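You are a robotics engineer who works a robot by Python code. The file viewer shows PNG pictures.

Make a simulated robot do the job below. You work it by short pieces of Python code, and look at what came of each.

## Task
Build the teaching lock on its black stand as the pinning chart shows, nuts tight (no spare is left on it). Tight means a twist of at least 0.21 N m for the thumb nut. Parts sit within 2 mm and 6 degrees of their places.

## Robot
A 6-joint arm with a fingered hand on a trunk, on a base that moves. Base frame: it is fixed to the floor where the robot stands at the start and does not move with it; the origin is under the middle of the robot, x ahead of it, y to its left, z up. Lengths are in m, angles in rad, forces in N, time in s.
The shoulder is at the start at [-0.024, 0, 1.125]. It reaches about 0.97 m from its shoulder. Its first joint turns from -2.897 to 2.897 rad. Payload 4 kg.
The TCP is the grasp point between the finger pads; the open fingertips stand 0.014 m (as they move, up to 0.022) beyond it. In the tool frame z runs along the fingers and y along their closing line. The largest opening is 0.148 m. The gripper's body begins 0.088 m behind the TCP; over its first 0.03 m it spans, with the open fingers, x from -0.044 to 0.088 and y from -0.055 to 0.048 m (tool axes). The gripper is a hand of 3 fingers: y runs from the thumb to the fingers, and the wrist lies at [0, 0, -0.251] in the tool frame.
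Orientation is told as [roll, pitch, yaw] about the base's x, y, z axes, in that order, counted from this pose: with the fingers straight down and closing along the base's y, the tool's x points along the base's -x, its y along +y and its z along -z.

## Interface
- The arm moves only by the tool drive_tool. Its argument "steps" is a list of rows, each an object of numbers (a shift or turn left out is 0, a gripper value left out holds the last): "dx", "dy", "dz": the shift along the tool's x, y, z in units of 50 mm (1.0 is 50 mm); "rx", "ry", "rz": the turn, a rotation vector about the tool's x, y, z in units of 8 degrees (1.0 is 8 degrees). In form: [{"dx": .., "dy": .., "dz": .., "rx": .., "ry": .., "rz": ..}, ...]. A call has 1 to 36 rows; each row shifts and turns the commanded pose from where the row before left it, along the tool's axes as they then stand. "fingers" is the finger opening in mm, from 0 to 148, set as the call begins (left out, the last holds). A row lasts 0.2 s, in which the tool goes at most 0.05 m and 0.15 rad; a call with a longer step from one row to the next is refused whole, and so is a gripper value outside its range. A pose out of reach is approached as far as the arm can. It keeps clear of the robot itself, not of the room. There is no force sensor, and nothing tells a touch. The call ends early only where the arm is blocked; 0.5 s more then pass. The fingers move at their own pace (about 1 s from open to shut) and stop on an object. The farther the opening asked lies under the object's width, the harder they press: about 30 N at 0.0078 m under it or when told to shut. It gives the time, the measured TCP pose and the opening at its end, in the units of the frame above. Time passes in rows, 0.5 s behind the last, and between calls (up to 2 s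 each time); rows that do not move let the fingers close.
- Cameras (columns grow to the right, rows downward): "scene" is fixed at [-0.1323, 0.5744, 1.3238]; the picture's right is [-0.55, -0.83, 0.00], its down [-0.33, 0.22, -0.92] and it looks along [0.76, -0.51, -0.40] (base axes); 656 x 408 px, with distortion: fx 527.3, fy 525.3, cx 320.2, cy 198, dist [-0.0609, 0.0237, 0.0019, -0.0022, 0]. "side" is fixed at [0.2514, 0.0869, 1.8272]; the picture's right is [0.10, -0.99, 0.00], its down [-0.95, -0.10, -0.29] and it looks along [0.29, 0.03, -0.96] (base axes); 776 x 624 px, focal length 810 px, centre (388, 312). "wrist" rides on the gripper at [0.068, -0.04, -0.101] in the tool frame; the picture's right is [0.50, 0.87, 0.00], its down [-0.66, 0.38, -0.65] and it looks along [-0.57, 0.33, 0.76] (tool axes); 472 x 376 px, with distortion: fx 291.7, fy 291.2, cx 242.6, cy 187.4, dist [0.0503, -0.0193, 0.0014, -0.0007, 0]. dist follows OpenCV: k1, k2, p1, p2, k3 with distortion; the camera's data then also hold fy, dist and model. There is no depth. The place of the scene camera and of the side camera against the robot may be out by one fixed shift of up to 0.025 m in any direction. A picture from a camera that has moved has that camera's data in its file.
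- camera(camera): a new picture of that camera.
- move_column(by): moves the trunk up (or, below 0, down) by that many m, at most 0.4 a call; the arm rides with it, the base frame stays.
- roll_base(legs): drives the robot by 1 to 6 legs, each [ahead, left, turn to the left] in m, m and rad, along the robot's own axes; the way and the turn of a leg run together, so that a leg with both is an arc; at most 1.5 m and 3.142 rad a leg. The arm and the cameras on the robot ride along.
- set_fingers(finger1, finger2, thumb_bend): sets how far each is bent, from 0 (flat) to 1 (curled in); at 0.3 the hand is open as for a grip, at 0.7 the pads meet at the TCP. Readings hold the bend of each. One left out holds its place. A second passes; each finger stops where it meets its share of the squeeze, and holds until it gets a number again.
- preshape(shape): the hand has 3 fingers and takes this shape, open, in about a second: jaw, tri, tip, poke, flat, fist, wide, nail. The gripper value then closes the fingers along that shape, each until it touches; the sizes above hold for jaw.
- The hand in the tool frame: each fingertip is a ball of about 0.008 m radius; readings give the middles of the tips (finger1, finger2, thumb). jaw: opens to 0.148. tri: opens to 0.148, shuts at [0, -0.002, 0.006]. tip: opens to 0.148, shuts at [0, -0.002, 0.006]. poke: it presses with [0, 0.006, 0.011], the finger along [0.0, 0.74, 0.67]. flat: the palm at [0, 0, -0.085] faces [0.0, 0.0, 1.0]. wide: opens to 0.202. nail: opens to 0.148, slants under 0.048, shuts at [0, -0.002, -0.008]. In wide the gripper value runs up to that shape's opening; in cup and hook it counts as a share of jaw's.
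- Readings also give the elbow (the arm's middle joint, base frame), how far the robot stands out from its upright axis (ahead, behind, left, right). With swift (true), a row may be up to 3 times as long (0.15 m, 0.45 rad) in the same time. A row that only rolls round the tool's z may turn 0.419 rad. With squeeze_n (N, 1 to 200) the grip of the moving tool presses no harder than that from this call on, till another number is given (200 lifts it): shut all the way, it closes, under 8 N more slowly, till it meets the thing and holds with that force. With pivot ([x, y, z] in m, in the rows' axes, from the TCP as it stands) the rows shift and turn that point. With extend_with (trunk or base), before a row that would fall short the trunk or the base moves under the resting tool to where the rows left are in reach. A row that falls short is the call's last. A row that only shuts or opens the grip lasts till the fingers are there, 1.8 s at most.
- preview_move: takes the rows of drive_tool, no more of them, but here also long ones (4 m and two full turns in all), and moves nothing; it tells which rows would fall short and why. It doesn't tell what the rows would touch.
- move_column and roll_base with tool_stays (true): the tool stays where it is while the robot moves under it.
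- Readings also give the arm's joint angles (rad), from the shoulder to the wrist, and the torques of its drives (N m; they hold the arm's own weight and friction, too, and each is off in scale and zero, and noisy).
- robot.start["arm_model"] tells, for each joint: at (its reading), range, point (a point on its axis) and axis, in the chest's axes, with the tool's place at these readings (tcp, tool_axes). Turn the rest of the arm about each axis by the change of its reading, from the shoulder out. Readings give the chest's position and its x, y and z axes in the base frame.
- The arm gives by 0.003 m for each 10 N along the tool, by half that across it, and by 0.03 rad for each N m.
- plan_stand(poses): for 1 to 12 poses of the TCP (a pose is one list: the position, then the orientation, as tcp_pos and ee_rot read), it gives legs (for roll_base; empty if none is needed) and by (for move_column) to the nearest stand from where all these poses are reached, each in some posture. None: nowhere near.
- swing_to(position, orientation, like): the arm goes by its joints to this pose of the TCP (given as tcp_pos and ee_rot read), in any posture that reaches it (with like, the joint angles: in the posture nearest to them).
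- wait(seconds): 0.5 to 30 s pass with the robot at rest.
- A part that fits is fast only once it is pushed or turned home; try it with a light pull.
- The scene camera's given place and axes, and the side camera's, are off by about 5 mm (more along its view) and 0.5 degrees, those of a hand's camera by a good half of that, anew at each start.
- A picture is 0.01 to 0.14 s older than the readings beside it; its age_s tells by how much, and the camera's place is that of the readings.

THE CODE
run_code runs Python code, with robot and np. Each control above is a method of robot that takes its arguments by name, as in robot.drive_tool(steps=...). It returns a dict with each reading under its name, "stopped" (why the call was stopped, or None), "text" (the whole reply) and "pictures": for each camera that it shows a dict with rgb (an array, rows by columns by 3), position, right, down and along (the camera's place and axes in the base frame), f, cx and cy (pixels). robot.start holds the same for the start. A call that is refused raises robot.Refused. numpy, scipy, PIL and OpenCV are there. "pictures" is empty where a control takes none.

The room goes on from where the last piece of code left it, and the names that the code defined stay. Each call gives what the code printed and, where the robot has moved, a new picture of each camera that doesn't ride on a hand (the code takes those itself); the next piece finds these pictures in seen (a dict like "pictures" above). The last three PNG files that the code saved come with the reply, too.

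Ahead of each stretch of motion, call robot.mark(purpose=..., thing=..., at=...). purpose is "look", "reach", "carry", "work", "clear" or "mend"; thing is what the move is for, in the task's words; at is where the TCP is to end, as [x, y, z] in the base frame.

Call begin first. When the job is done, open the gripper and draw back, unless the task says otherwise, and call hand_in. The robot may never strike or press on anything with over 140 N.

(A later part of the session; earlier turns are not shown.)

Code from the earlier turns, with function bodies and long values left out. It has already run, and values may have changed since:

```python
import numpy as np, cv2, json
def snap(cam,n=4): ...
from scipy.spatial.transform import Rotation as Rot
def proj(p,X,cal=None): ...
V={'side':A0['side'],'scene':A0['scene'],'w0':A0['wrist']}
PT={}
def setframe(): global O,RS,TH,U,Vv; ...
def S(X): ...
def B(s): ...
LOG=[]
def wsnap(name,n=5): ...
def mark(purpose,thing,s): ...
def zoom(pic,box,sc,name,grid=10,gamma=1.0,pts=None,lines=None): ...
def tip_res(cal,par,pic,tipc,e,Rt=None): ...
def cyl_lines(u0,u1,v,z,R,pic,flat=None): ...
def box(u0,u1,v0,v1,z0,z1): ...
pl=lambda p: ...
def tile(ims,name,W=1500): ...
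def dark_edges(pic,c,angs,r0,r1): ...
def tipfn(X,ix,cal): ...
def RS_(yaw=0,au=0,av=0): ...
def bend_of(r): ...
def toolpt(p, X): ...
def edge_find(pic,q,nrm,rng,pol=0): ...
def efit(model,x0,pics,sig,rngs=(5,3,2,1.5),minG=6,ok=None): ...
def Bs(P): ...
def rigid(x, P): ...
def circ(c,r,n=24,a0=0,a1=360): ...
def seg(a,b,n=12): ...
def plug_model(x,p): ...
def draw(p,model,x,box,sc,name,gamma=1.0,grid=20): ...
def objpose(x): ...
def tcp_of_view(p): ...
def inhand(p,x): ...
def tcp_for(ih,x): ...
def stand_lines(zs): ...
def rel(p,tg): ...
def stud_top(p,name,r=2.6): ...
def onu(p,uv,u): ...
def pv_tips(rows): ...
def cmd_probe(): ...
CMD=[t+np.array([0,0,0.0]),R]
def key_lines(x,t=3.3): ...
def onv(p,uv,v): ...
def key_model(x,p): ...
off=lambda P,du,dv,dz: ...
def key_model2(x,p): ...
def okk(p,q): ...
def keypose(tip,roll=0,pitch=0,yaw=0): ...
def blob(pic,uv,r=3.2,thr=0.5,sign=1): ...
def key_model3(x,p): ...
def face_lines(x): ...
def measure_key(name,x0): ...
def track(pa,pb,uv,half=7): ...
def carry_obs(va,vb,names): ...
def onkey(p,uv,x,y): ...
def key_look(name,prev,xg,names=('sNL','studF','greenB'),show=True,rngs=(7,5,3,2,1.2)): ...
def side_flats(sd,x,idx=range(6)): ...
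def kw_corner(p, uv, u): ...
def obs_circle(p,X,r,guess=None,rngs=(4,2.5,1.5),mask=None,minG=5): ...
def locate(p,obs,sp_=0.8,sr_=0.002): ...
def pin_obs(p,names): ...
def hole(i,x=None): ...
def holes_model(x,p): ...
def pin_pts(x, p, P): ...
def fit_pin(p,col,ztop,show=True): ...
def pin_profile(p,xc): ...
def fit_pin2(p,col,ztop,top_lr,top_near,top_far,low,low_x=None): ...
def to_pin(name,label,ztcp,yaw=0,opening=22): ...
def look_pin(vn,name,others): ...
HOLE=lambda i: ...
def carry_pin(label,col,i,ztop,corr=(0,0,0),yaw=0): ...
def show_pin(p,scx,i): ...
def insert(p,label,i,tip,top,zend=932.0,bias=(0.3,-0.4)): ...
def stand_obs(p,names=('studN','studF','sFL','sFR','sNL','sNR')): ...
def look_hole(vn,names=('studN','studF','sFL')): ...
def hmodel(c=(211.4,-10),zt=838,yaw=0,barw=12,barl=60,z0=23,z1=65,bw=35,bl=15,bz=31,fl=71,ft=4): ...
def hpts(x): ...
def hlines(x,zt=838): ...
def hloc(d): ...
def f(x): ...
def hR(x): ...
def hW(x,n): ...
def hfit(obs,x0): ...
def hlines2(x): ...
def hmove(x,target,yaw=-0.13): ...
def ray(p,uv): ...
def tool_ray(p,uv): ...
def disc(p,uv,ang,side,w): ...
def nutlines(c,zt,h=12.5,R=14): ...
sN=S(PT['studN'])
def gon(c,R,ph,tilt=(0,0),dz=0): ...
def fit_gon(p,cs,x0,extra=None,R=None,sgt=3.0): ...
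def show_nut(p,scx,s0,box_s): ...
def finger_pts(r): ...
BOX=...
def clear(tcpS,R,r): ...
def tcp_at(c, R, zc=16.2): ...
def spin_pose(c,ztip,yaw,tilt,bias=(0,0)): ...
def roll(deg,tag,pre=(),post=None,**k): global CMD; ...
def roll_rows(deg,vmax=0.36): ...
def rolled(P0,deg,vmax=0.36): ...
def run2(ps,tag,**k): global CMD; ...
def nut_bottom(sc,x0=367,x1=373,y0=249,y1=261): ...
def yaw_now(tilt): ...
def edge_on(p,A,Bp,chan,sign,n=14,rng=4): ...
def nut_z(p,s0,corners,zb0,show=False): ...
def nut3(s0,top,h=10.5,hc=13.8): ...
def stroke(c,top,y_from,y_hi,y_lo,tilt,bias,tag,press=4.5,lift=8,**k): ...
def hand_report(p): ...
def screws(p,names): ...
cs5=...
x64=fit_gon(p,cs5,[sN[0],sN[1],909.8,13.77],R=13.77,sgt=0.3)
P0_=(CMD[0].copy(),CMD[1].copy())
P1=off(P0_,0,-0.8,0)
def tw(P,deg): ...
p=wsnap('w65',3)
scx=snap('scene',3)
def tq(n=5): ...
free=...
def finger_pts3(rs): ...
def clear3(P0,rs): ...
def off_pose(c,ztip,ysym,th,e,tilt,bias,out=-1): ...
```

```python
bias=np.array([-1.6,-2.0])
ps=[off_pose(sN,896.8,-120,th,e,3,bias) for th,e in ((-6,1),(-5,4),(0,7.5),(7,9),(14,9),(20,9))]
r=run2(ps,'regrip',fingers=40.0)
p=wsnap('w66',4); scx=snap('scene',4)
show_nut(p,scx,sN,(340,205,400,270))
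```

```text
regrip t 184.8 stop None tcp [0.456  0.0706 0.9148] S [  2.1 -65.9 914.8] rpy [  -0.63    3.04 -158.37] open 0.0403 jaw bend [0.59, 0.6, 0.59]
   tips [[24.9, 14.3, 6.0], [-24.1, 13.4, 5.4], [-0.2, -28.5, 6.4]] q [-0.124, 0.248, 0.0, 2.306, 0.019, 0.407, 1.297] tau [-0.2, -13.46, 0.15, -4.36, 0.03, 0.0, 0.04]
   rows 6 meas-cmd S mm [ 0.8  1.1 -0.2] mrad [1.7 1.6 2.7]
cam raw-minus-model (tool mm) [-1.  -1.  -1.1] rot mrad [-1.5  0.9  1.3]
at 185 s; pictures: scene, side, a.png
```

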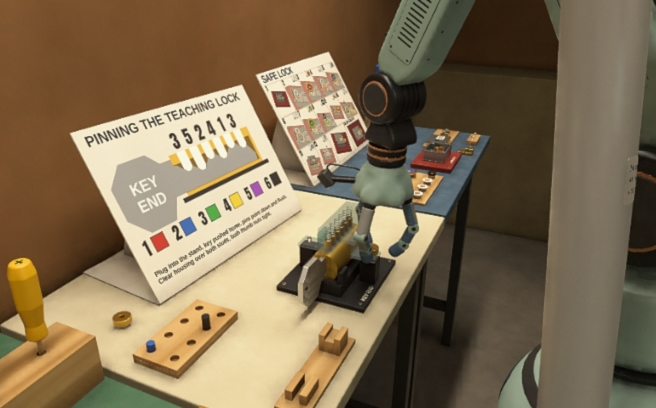

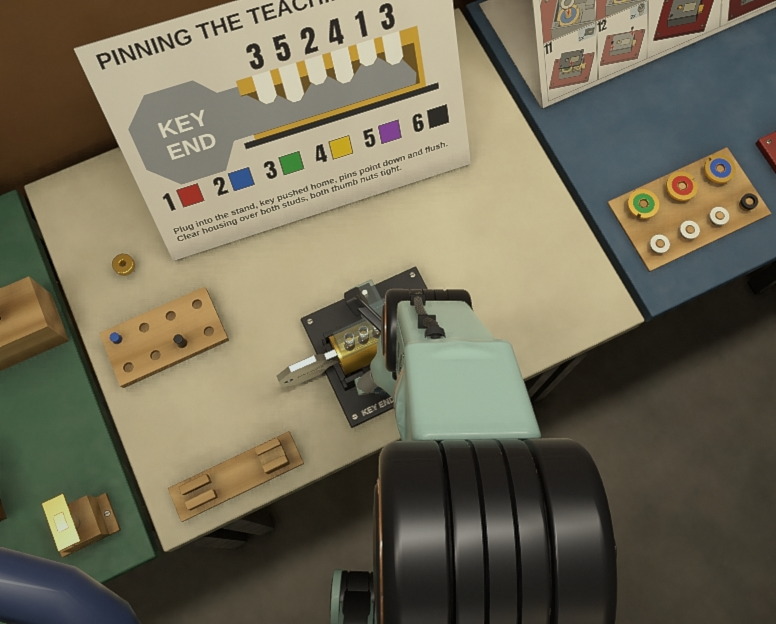

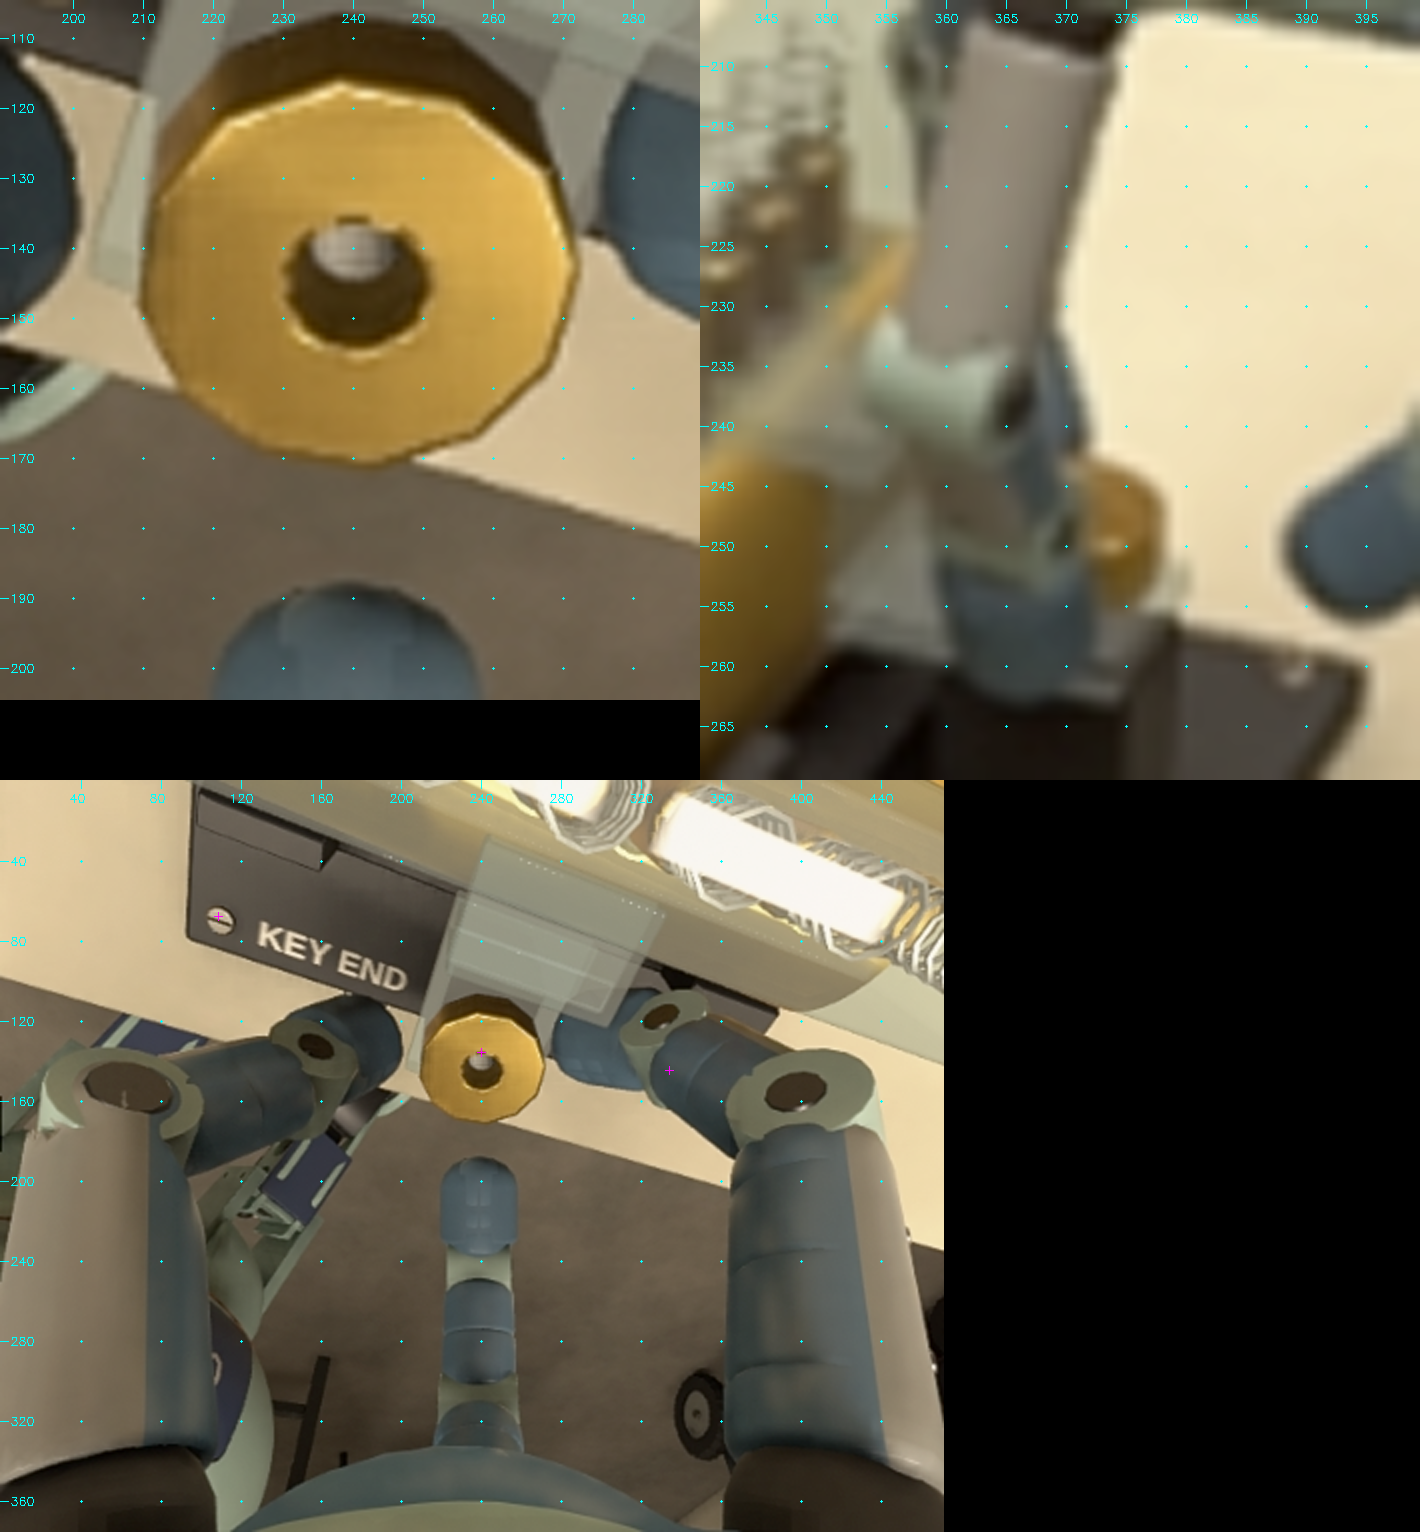

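```python
cs6=[(238.3,115.8),(255,118.7),(267.7,128.7),(272.5,143),(268.7,157),(257.5,167.3),(242,171.3),(226,168.8),(214.3,160),(209.2,147),(212,132.5),(222.5,121)]
x66=fit_gon(p,cs6,[sN[0],sN[1],909.8,13.77],R=13.77,sgt=0.3); print(toolpt(p,B(x66[:3])))
P0_=(CMD[0].copy(),CMD[1].copy())
ps=[P0_]+[off_pose(sN,896.8,-120,th,9,3,bias) for th in (17,11,5,-1,-5)]
r=run2(ps,'tighten b',fingers=0.0,squeeze_n=30.0)
p=wsnap('w67',3); scx=snap('scene',3)
show_nut(p,scx,sN,(340,205,400,270)); tq(3)
```

```text
nut [  0.06 -56.53 910.59  13.77  -6.66  -0.05   0.03] rms 0.44
[ 8.6611 -3.5273  4.7193]
tighten b t 186.9 stop None tcp [0.4529 0.0735 0.9131] S [ -2.  -67.  913.1] rpy [ -1.66   2.35 176.36] open 0.0231 jaw bend [0.64, 0.71, 0.62]
   tips [[16.3, 12.6, 5.0], [-6.3, 4.6, 5.3], [0.1, -19.8, 4.4]] q [-0.134, 0.25, 0.0, 2.314, 0.005, 0.4, 1.761] tau [-0.53, -14.19, 0.1, -6.17, 0.08, -0.88, -0.07]
   rows 6 meas-cmd S mm [ 0.6  0.4 -1.9] mrad [-2.1  0.2 -1.8]
cam raw-minus-model (tool mm) [-2.1  0.1 -1.7] rot mrad [ 0.6  0.3 -0.2]
tau7 [-0.04 -0.05 -0.05] mean [ -0.81  -15.963   0.007  -8.453   0.163  -1.707  -0.047] tips [[12.8, 11.7, 3.1], [-4.4, 2.7, 4.6], [0.1, -19.8, 4.4]] q7 1.758
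at 188 s; pictures: scene, side, a.png
```

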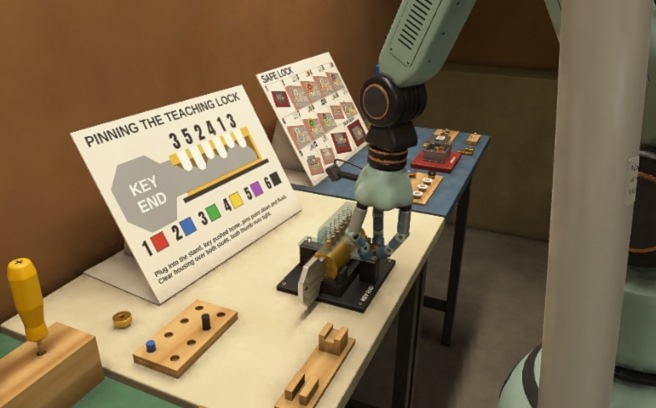

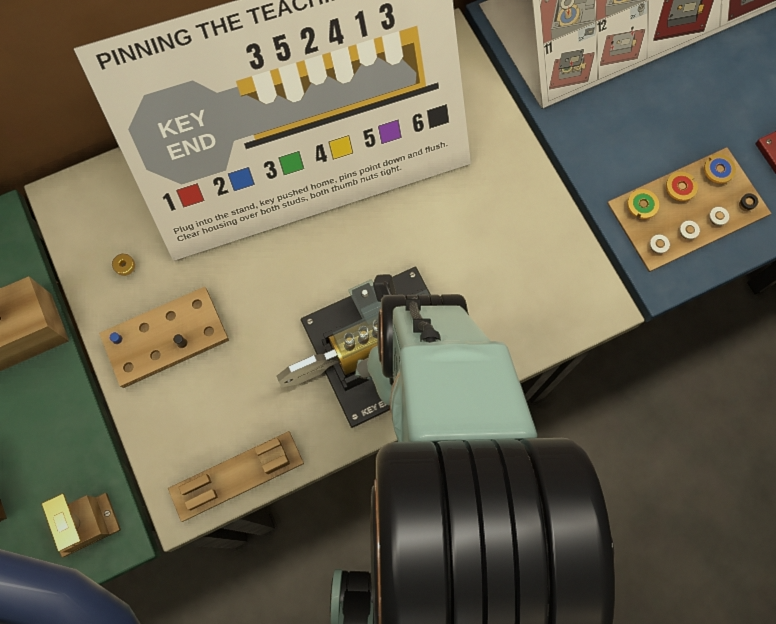

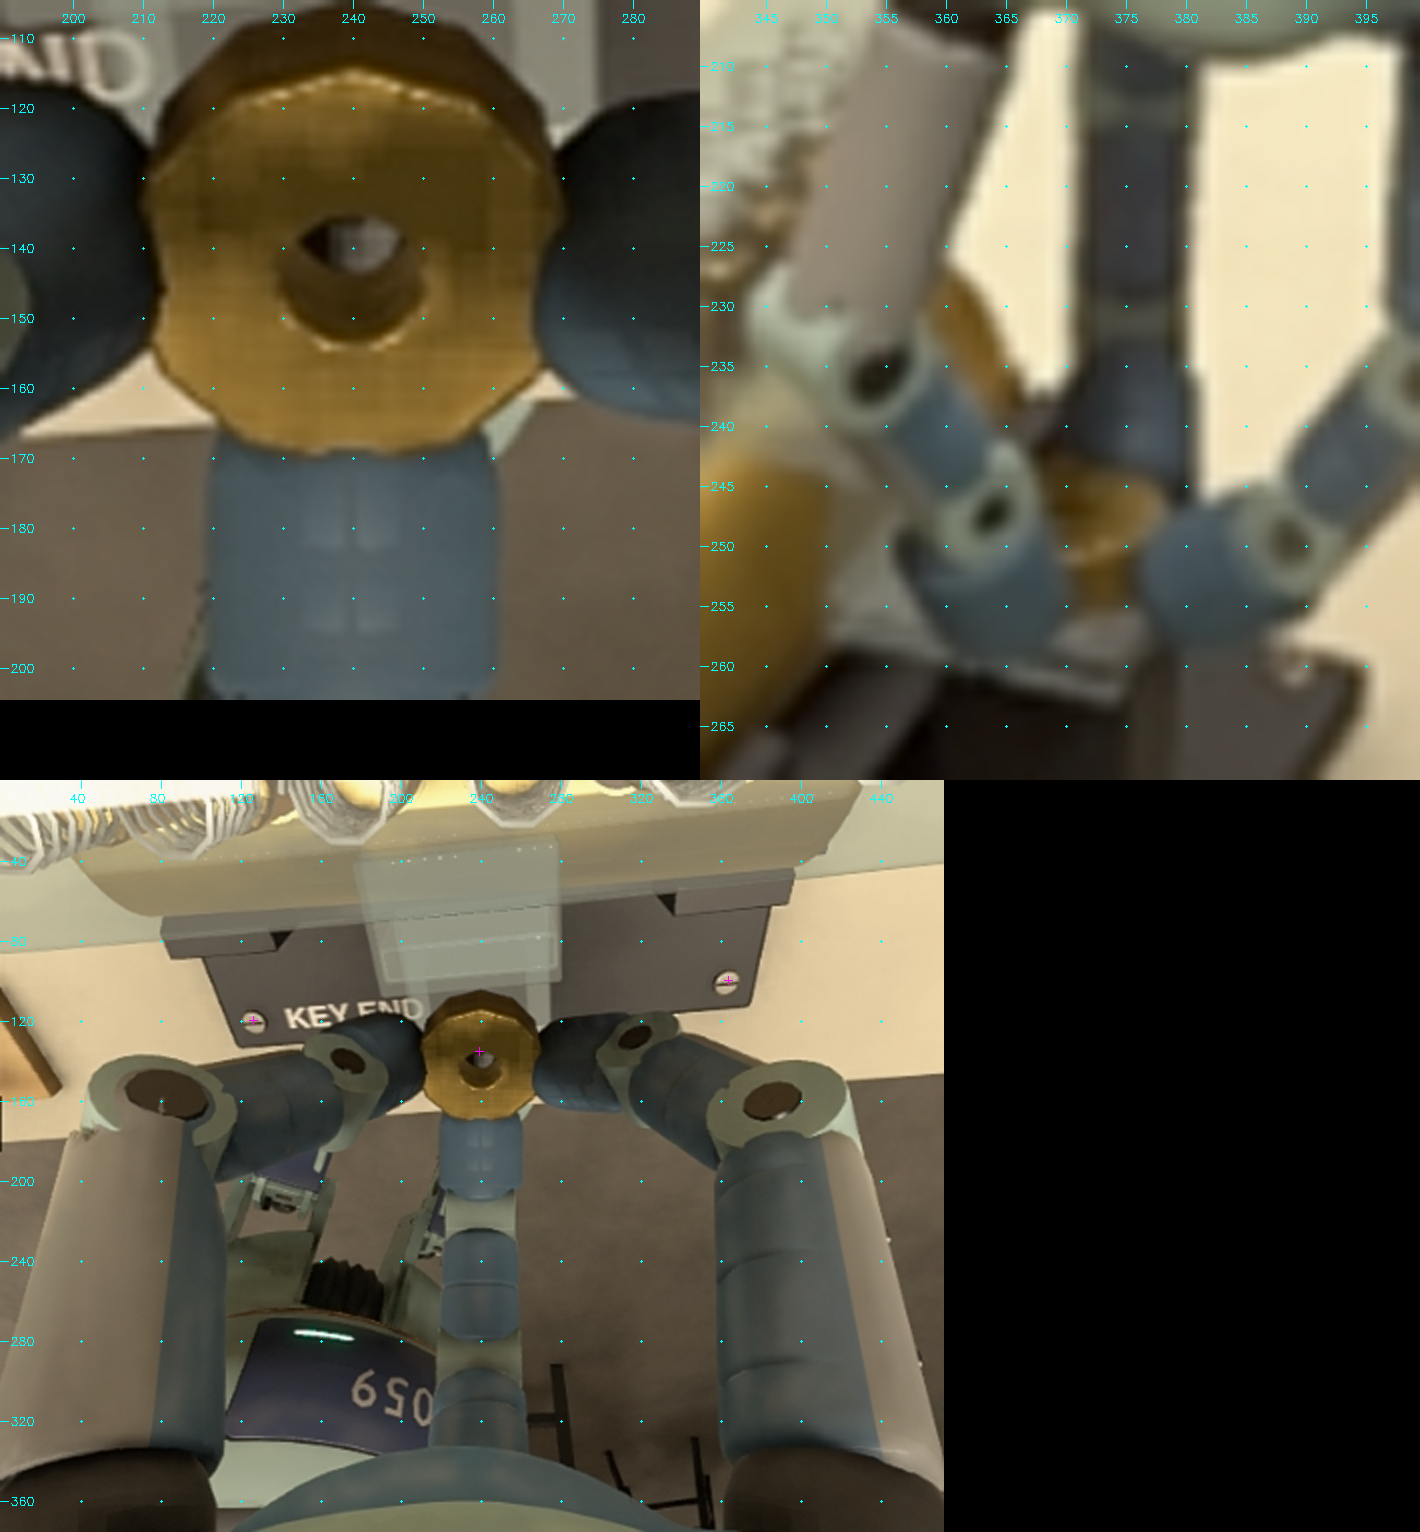

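```python
screws(p,('sNL','sNR'))
cs7=[(240.3,113.8),(256.5,118.3),(267.7,129.5),(256.5,167.5),(223.5,167),(212,156.5),(212,129.3),(223.7,118)]
x67=fit_gon(p,cs7,[sN[0],sN[1],909.8,13.77],extra=lambda x:(x[:2]-sN[:2])/0.2,sgt=0.5)
q=V['w66']; screws(q,('sNL',)); 
x66=fit_gon(q,cs6,[sN[0],sN[1],909.8,13.77],extra=lambda x:(x[:2]-sN[:2])/0.2,sgt=0.5)
tile([zoom(q,(220,125,260,165),18,None,grid=5,lines=[circ((x66[0],x66[1],904),2.95,24,0,359.9),circ(x66[:3],4.3,24,0,359.9)]),zoom(V['w51'],(130,320,180,360),14,None,grid=5),zoom(V['w53'],(125,320,175,360),14,None,grid=5),zoom(V['w30'],(305,195,365,255),11,None,grid=5,gamma=0.6)],'a.png')
```

```text
locate res 0.09 true tcp [ -1.77 -66.13 913.35] true-cmd [ 0.85  1.34 -1.62] rot [-2.  -0.2 -2.7]
nut [  0.1  -55.59 910.07  13.69  24.04  -0.2    0.02] rms 0.72
locate res 0.02 true tcp [  1.52 -64.8  914.5 ] true-cmd [ 4.14  2.67 -0.48] rot [  2.2 -21.6 438.3]
nut [ -0.39 -55.61 909.91  13.81  23.32  -0.12   0.07] rms 0.44
at 188 s; pictures: a.png
```

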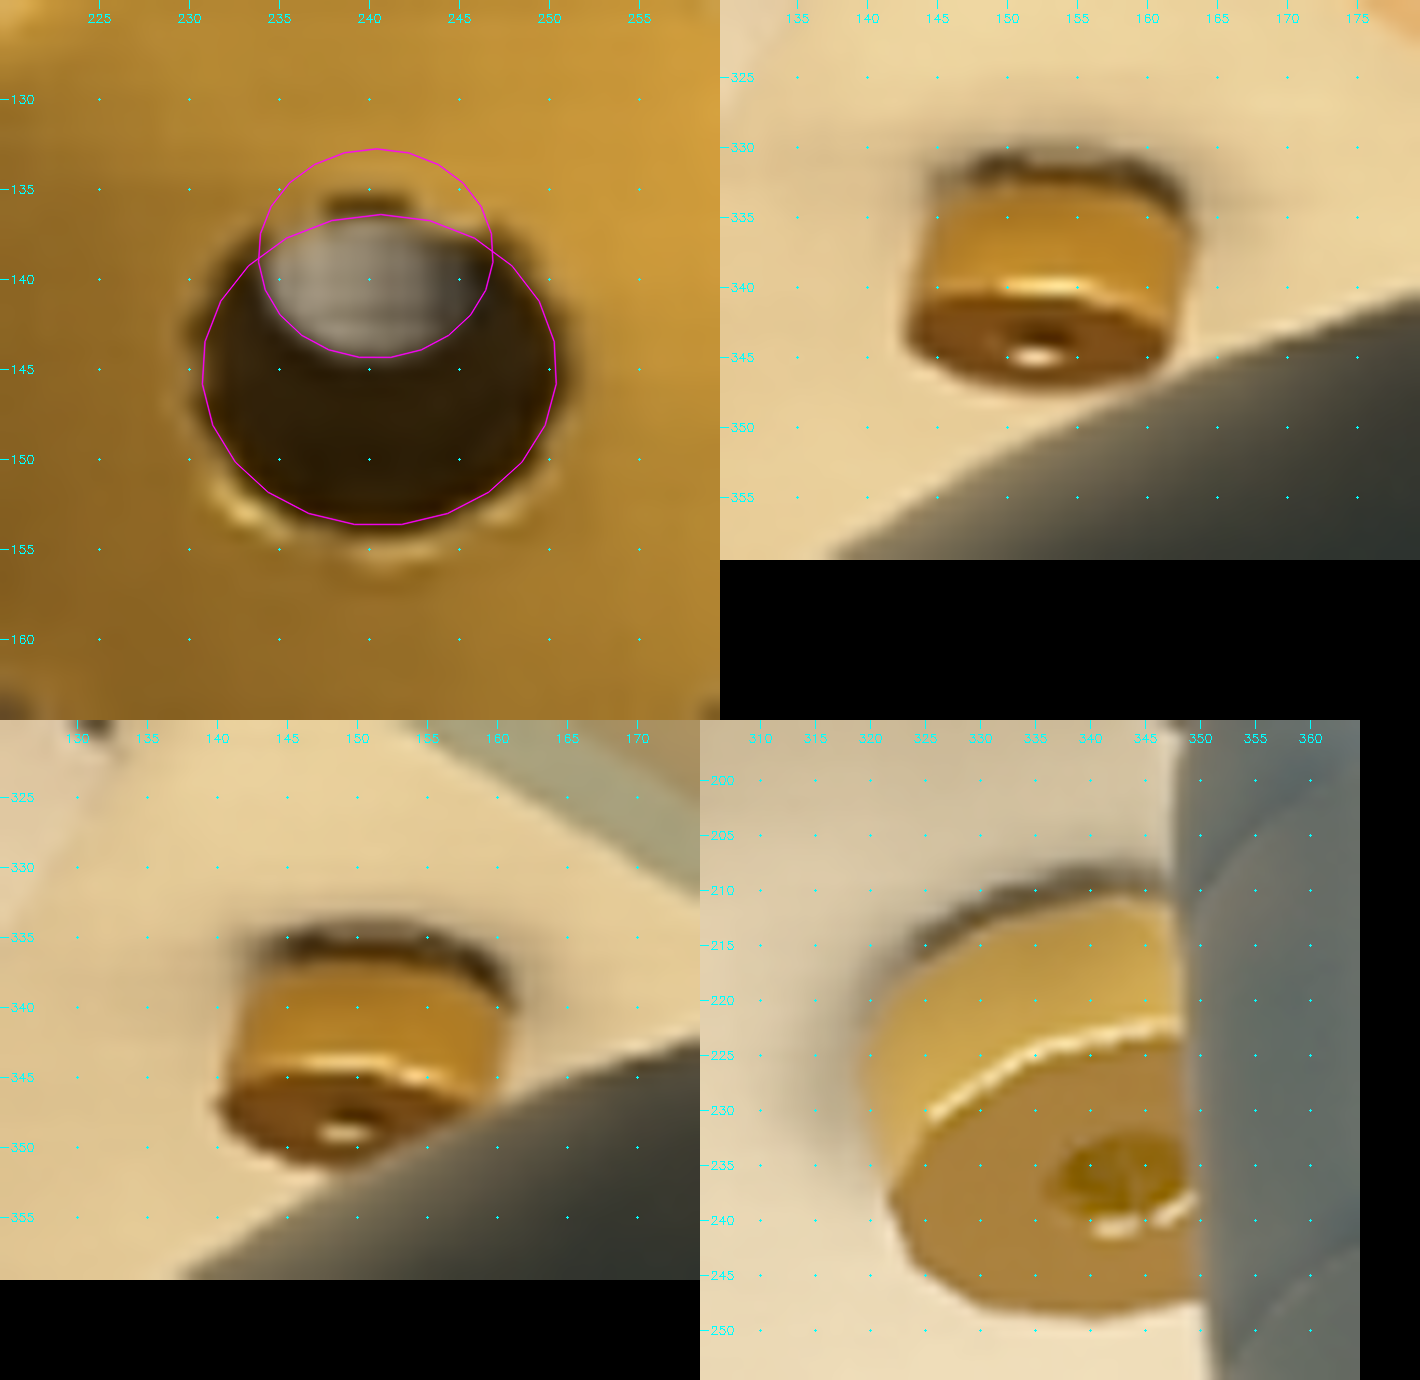

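```python
ps=[off_pose(sN,896.8,-120,th,9,3,bias) for th in (-9,-15,-21,-24)]
r=run2(ps,'tighten c')
p=wsnap('w68',3); scx=snap('scene',3)
show_nut(p,scx,sN,(340,205,400,270)); tq(2)
```

```text
tighten c t 189.7 stop None tcp [0.4417 0.0753 0.915 ] S [ -9.4 -75.6 915. ] rpy [ -2.18   1.26 157.56] open 0.0093 jaw bend [0.68, 0.71, 0.68]
   tips [[9.3, 8.8, 3.6], [-2.3, 4.0, 4.4], [-0.6, -6.3, 1.4]] q [-0.143, 0.241, 0.0, 2.328, 0.003, 0.407, 2.1] tau [0.84, -16.8, 0.06, -16.07, -0.26, -5.37, 0.0]
   rows 4 meas-cmd S mm [-3.9 -8.9  0. ] mrad [-8.7  4.5  1.7]
cam raw-minus-model (tool mm) [-0.1  0.3 -1. ] rot mrad [ 1.   2.9 -0.5]
tau7 [0.01 0.1 ] mean [  2.915 -15.185   0.04  -14.765  -0.94   -5.07    0.055] tips [[3.3, 8.2, 5.2], [-4.6, 3.0, 6.2], [0.5, -1.6, 3.1]] q7 2.1
at 191 s; pictures: scene, side, a.png
```

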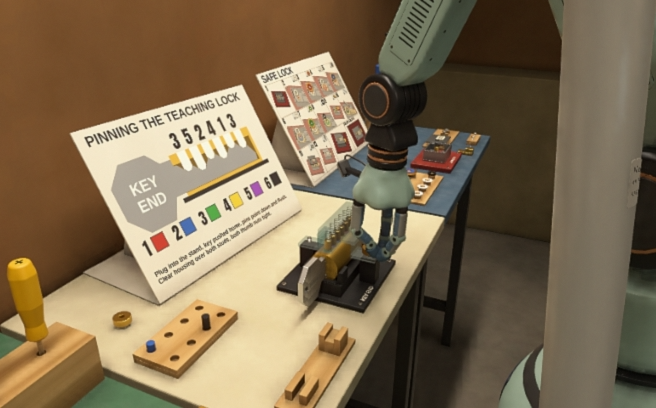

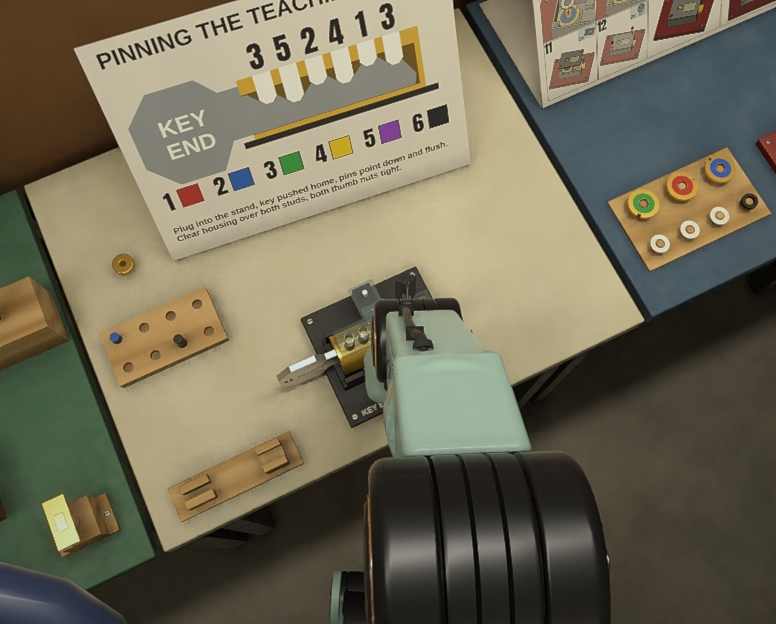

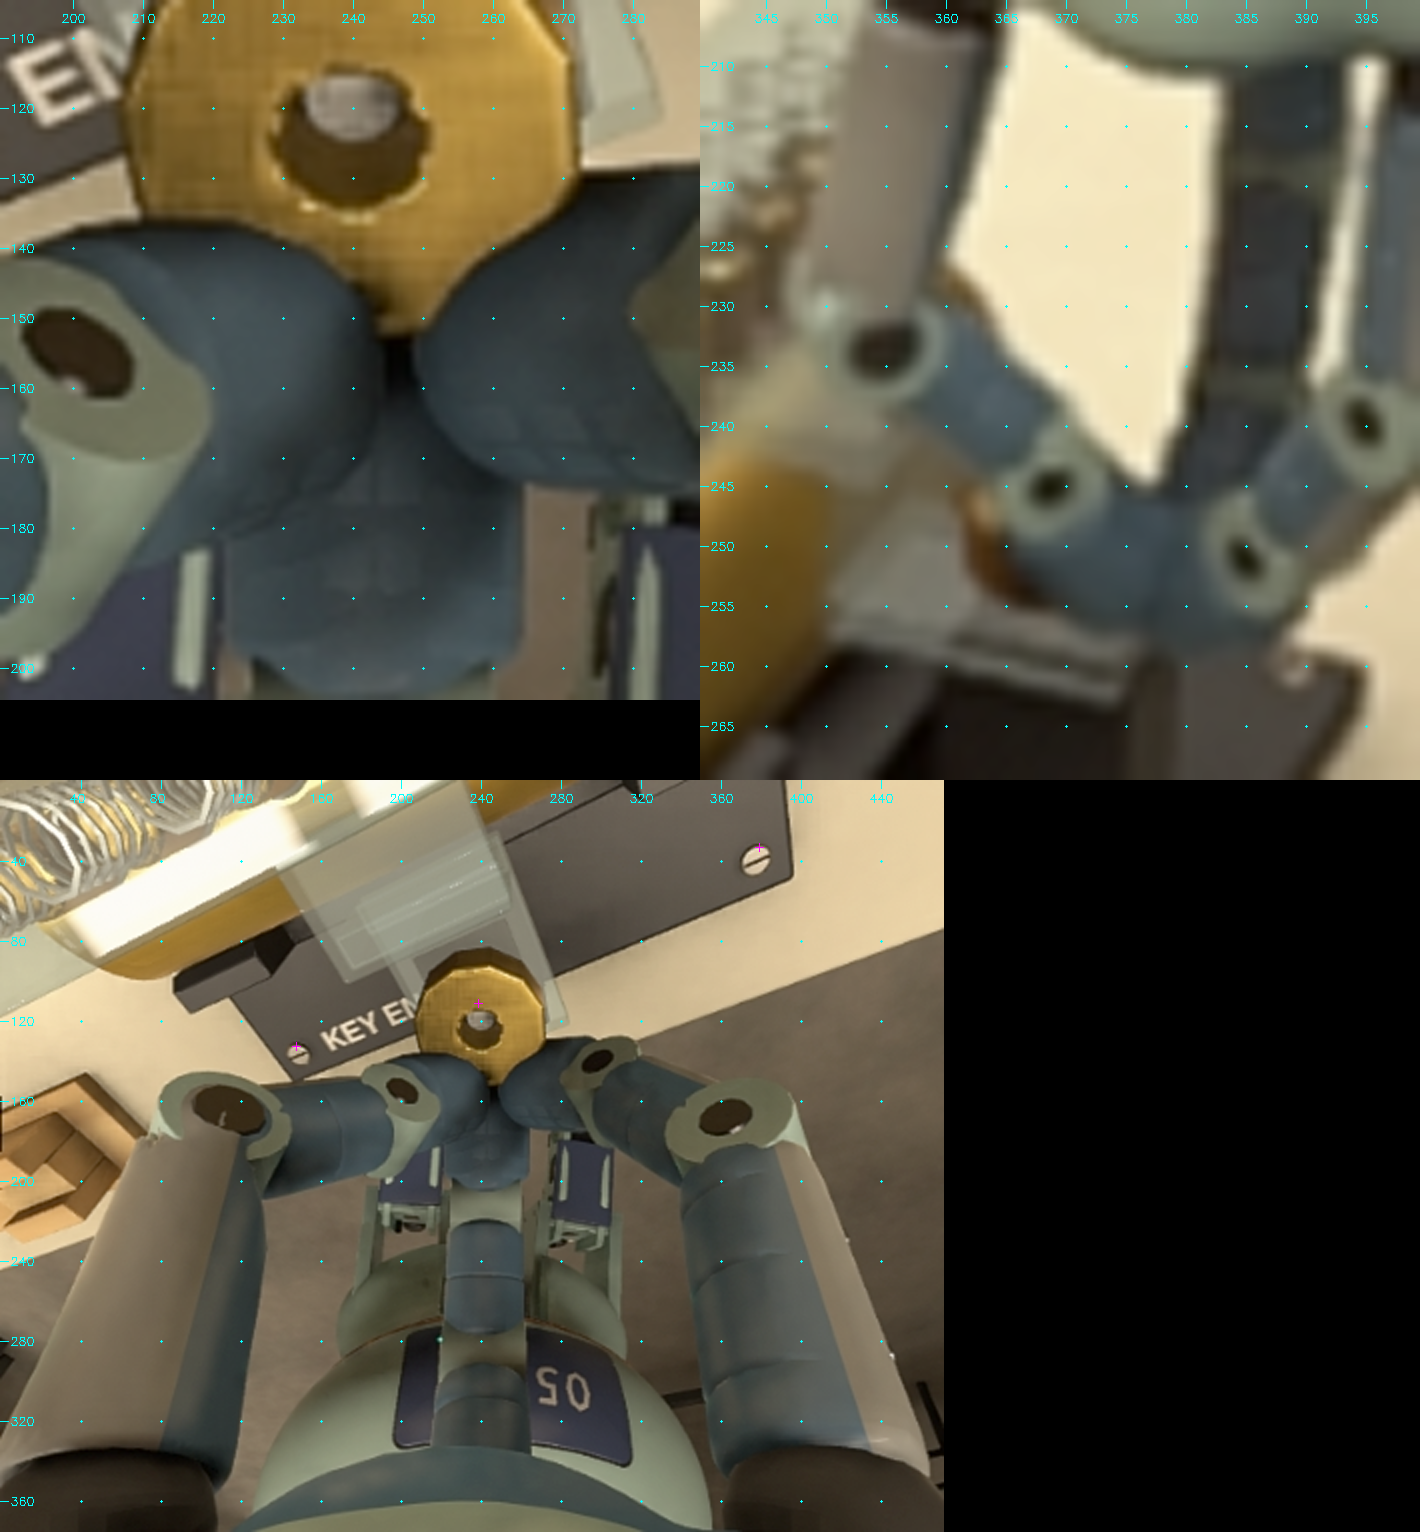

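```python
p=wsnap('w69',4); 
print(S(np.array(robot.camera(camera='wrist')['pictures']['wrist']['position'])))
tile([zoom(p,(195,70,295,170),7,None,gamma=0.8),zoom(V['w68'],(195,70,295,170),7,None,gamma=0.8),zoom(p,(0,0,472,376),2,None,grid=40)],'a.png')
```

```text
cam raw-minus-model (tool mm) [ 0.5 -2.5 -1.7] rot mrad [ 1.5  1.4 -2. ]
[  21.985   -5.635 1020.7  ]
at 191 s; pictures: a.png
```

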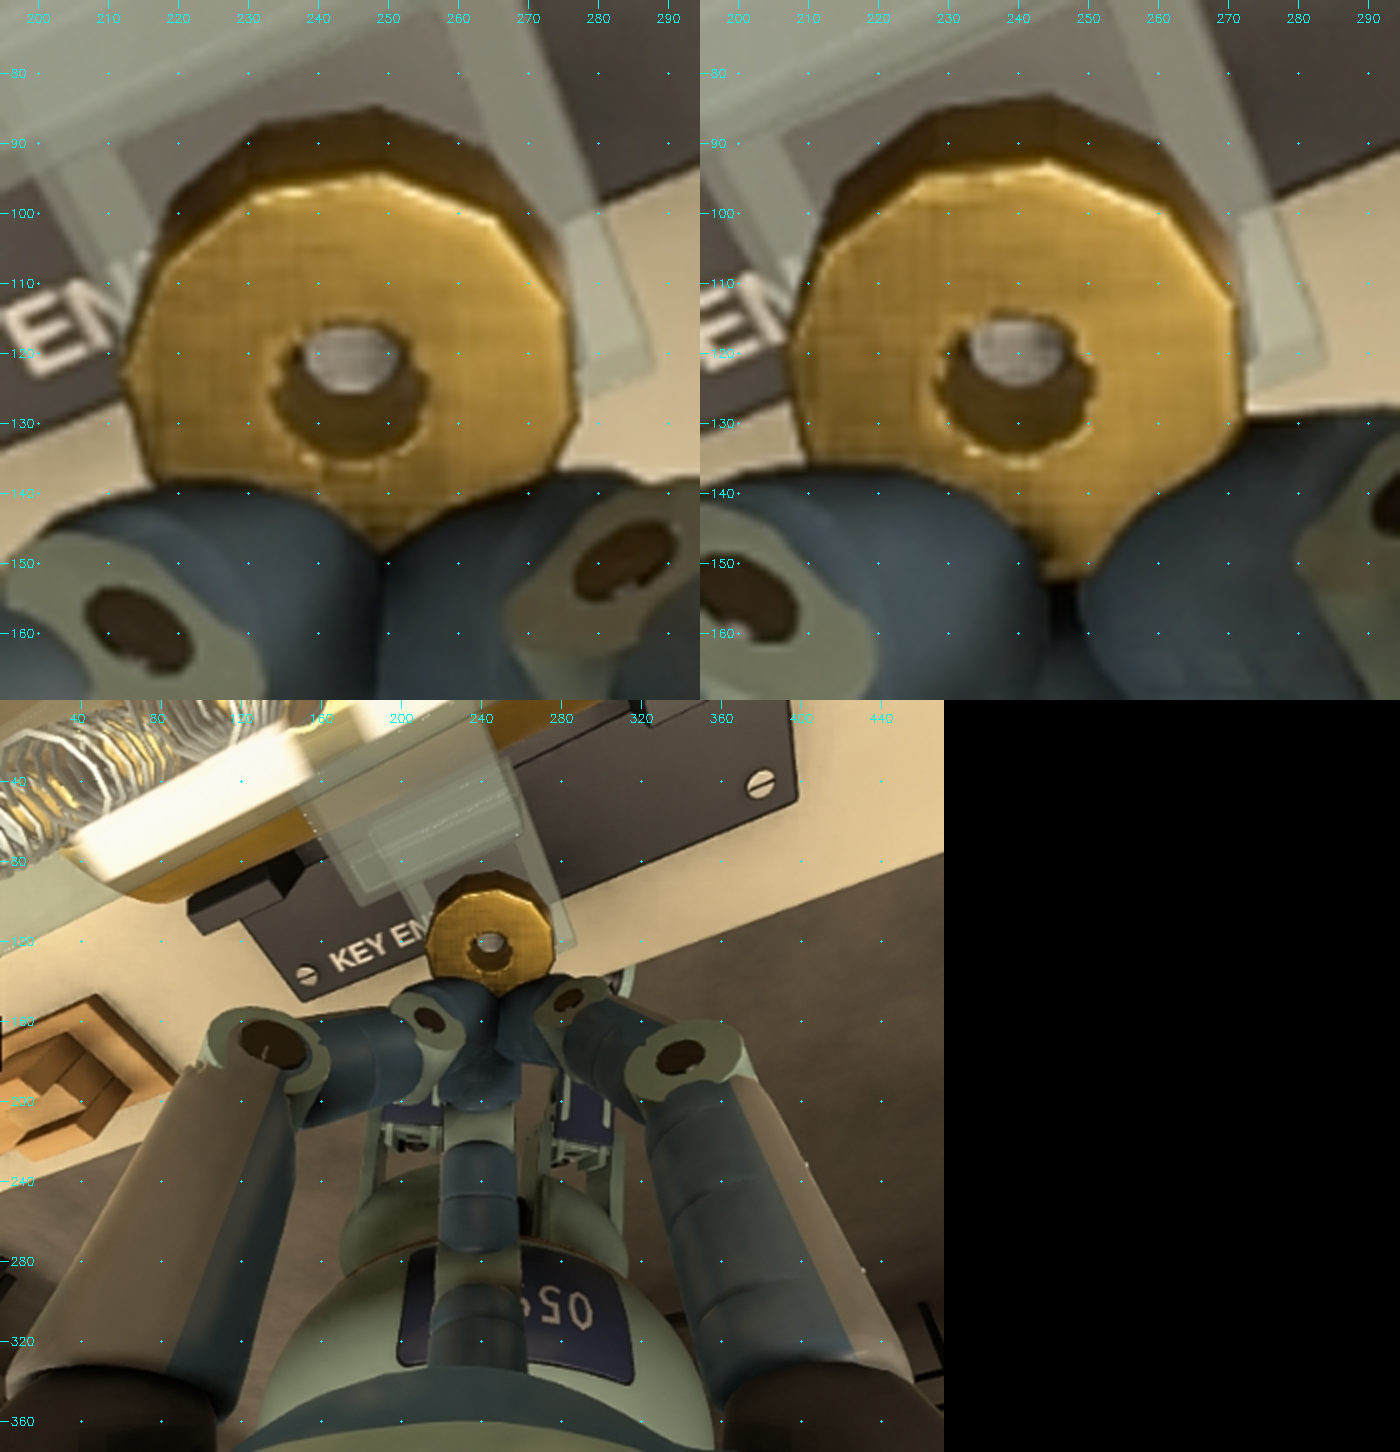

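```python
def auto_nut(p,x0,names=None,ok=None):
    """edge fit of the top face's outline"""
    def model(x,p_):
        G=gon(x[:3],13.75,x[3]); return [np.array([B(s_) for s_ in np.linspace(G[k],G[(k+1)%12],9)[1:-1]]) for k in range(12)]
    return efit(model,x0,[p],[0.3,0.3,2,10],rngs=(2,1.5,1.2),ok=ok)
q=V['w65']; screws(q,('sNL','sNR'))
x65=fit_gon(q,[(238.7,138),(254,140.7),(270.7,163),(267.3,175.5),(214.5,177.3),(209.8,165.3),(223,142.3),(226,186),(255.5,185)],[sN[0],sN[1],909.8,13.77],extra=lambda x:(x[:2]-sN[:2])/0.2,sgt=0.5)
q=V['w68']; screws(q,('sNL','sNR'))
x68=fit_gon(q,[(244.3,92),(226.5,94.5),(212,105.5),(206.8,121),(261,99),(271.5,113),(272.5,129.5)],[sN[0],sN[1],909.8,13.77],extra=lambda x:(x[:2]-sN[:2])/0.2,sgt=0.5)
q=V['w69']; q.pop('d',None); locate(q,{'sNL':np.array([153.5,137]),'sNR':np.array([380.2,41.5])},sp_=3,sr_=0.005); screws(q,('sNL','sNR'))
x69=fit_gon(q,[(248.5,93.8),(230.5,96.8),(217.3,108),(211.8,124),(265.3,100.3),(275.3,113.5),(277.5,129.5)],[sN[0],sN[1],909.8,13.77],extra=lambda x:(x[:2]-sN[:2])/0.2,sgt=0.5)
def unwrap_top(p,x,dz=0,R=15,n=300):
    g_=np.linspace(-R,R,n); UU,VV=np.meshgrid(g_,-g_); X=np.c_[UU.ravel()+x[0],VV.ravel()+x[1],np.full(n*n,x[2]+dz)]
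    q=proj(p,np.array(B((0,0,0)))+(X/1000)@RS.T if False else np.array([B(s_) for s_ in X])).astype(np.float32)
    return cv2.remap(p['rgb'],q[:,0].reshape(n,n),q[:,1].reshape(n,n),cv2.INTER_CUBIC)
tile([cv2.resize(unwrap_top(V[n],x,n=150),(450,450),interpolation=cv2.INTER_CUBIC) for n,x in (('w64',x64),('w65',x65),('w66',x66),('w67',x67),('w68',x68),('w69',x69))],'a.png')
```

```text
locate res 0.37 true tcp [ -1.22 -55.94 913.91] true-cmd [ 4.28 10.78 -1.07] rot [ -1.5 -20.3 319.3]
nut [ -0.18 -55.56 911.22  13.69  26.73   0.22   0.06] rms 0.49
locate res 0.07 true tcp [ -8.52 -74.1  914.76] true-cmd [-3.02 -7.38 -0.21] rot [-8.5  4.2  1.1]
nut [  0.51 -55.93 912.72  13.47  28.42  -0.07   0.22] rms 0.36
locate res 0.03 true tcp [ -9.89 -70.95 916.71] true-cmd [-4.39 -4.23  1.74] rot [-7.9  4.8  1.8]
locate res 0.11 true tcp [ -9.68 -70.94 916.16] true-cmd [-4.18 -4.21  1.19] rot [-8.3  4.5  1.2]
nut [  0.24 -55.77 910.66  13.78   0.69  -0.07   0.26] rms 0.33
at 191 s; pictures: a.png
```

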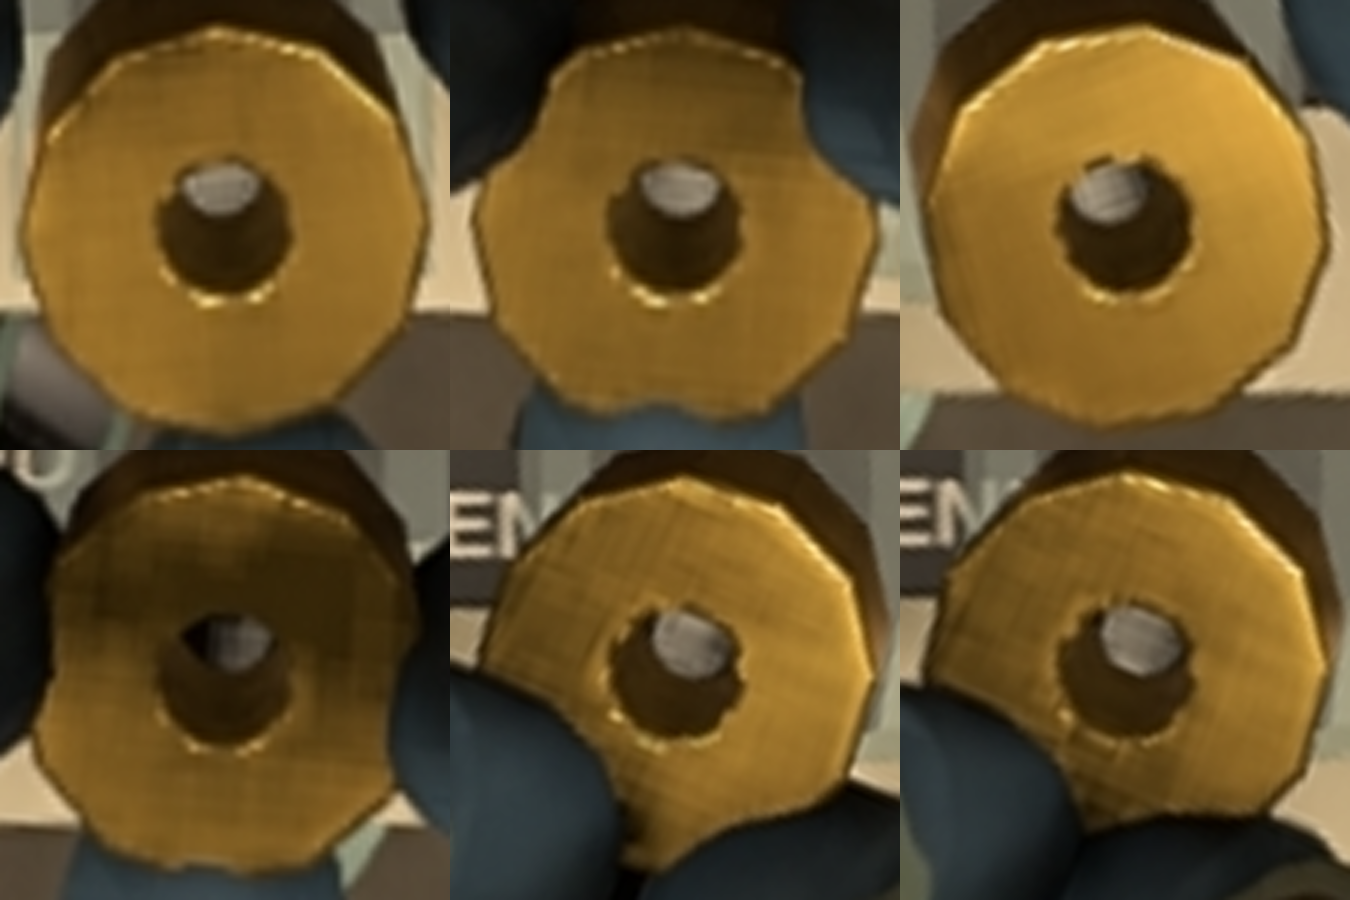

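```python
q=V['w50']
tile([zoom(q,(130,235,190,285),12,None,grid=5,gamma=1.2),zoom(q,(320,235,380,285),12,None,grid=5,gamma=1.2),zoom(V['w34'],(200,70,260,120),12,None,grid=5),zoom(V['w30'],(300,190,360,240),12,None,grid=5,gamma=0.6)],'a.png')
print({k:np.round(S(PT[k]),1) for k in ('trNL','trNR','trFL','trFR','nutN','nutF')})
q=V['w34']; a=S(PT['trNL']); print(proj(q,np.array([B((a[0],a[1],z)) for z in (851.8,845,840,838,836)])))
q=V['w50']
for k in ('trNL','trNR'):
    a=S(PT[k]); print(k,proj(q,np.array([B((a[0],a[1],z)) for z in (851.8,845,840,838,836)])))
```

```text
{'trNL': array([-318.2,   91.9,  851.8]), 'trNR': array([-175.3,   92.2,  851.8]), 'trFL': array([-318.7,  167.3,  851.8]), 'trFR': array([-175.3,  167.5,  851.8]), 'nutN': array([-239.1,   11.6,  851.6]), 'nutF': array([-259.7,  243.7,  851.7])}
[[226.6542  94.4552]
 [227.1918  88.2076]
 [227.5615  83.9046]
 [227.7038  82.2473]
 [227.8431  80.6248]]
trNL [[364.7714 265.0922]
 [361.2941 256.046 ]
 [358.8625 249.7119]
 [357.9179 247.2493]
 [356.9886 244.8258]]
trNR [[137.9356 266.5059]
 [140.7778 257.3867]
 [142.7641 251.0027]
 [143.5355 248.521 ]
 [144.2941 246.0789]]
at 191 s; pictures: a.png
```

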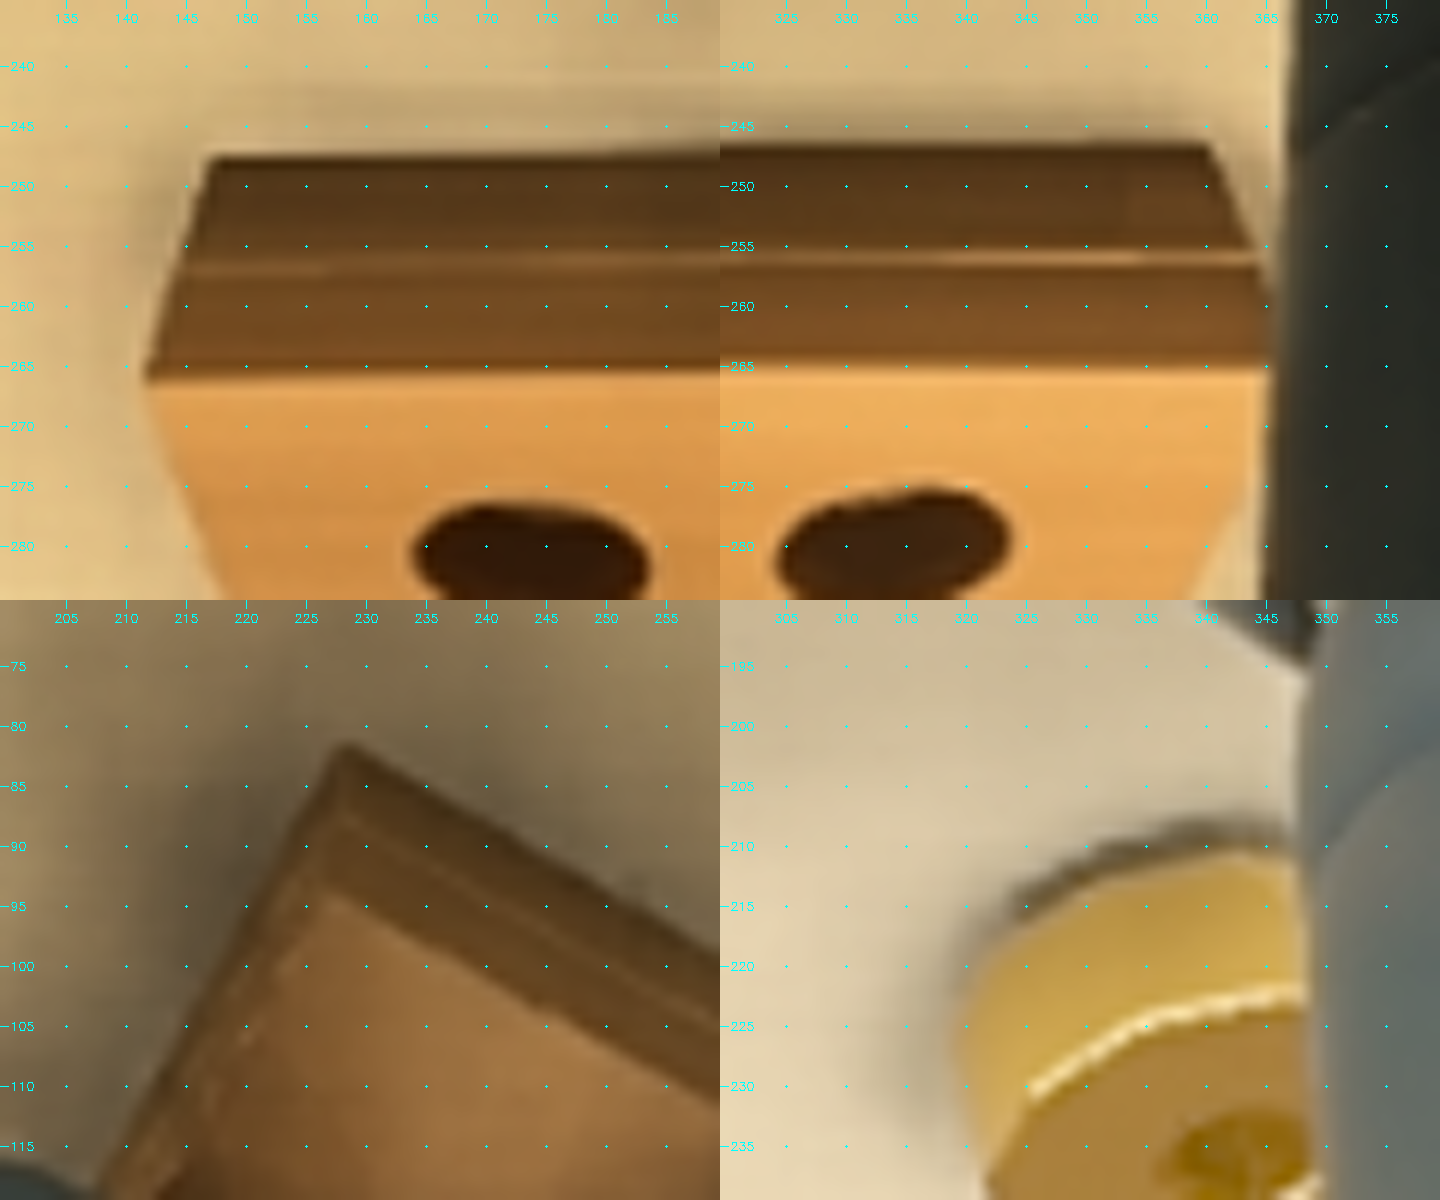

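```python
mark('mend','thumb nut',S(off_pose(sN,896.8,-120,20,8,3,bias)[0]))
ps=[off_pose(sN,896.8,-120,th,e,3,bias) for th,e in ((-24,16),(-24,16),(-22,13),(-15,10),(-7,9),(1,8.5),(9,8),(16,8),(19,8))]
r=run2(ps,'regrip 2',fingers=40.0)
p=wsnap('w70',4); scx=snap('scene',4)
show_nut(p,scx,sN,(340,205,400,270))
```

```text
regrip 2 t 193.0 stop None tcp [0.456  0.0707 0.9151] S [  2.  -65.9 915.1] rpy [  -0.8     2.92 -159.51] open 0.0404 jaw bend [0.59, 0.59, 0.59]
   tips [[23.9, 14.1, 5.3], [-24.6, 14.0, 5.9], [0.3, -28.5, 5.7]] q [-0.124, 0.251, 0.0, 2.304, 0.024, 0.408, 1.311] tau [-0.33, -12.84, 0.04, -4.49, 0.05, 0.04, 0.02]
   rows 9 meas-cmd S mm [1.2 0.2 0.1] mrad [0.4 4.  0.3]
cam raw-minus-model (tool mm) [-1.7 -0.  -0.2] rot mrad [ 3.   1.4 -1. ]
at 193 s; pictures: scene, side, a.png
```

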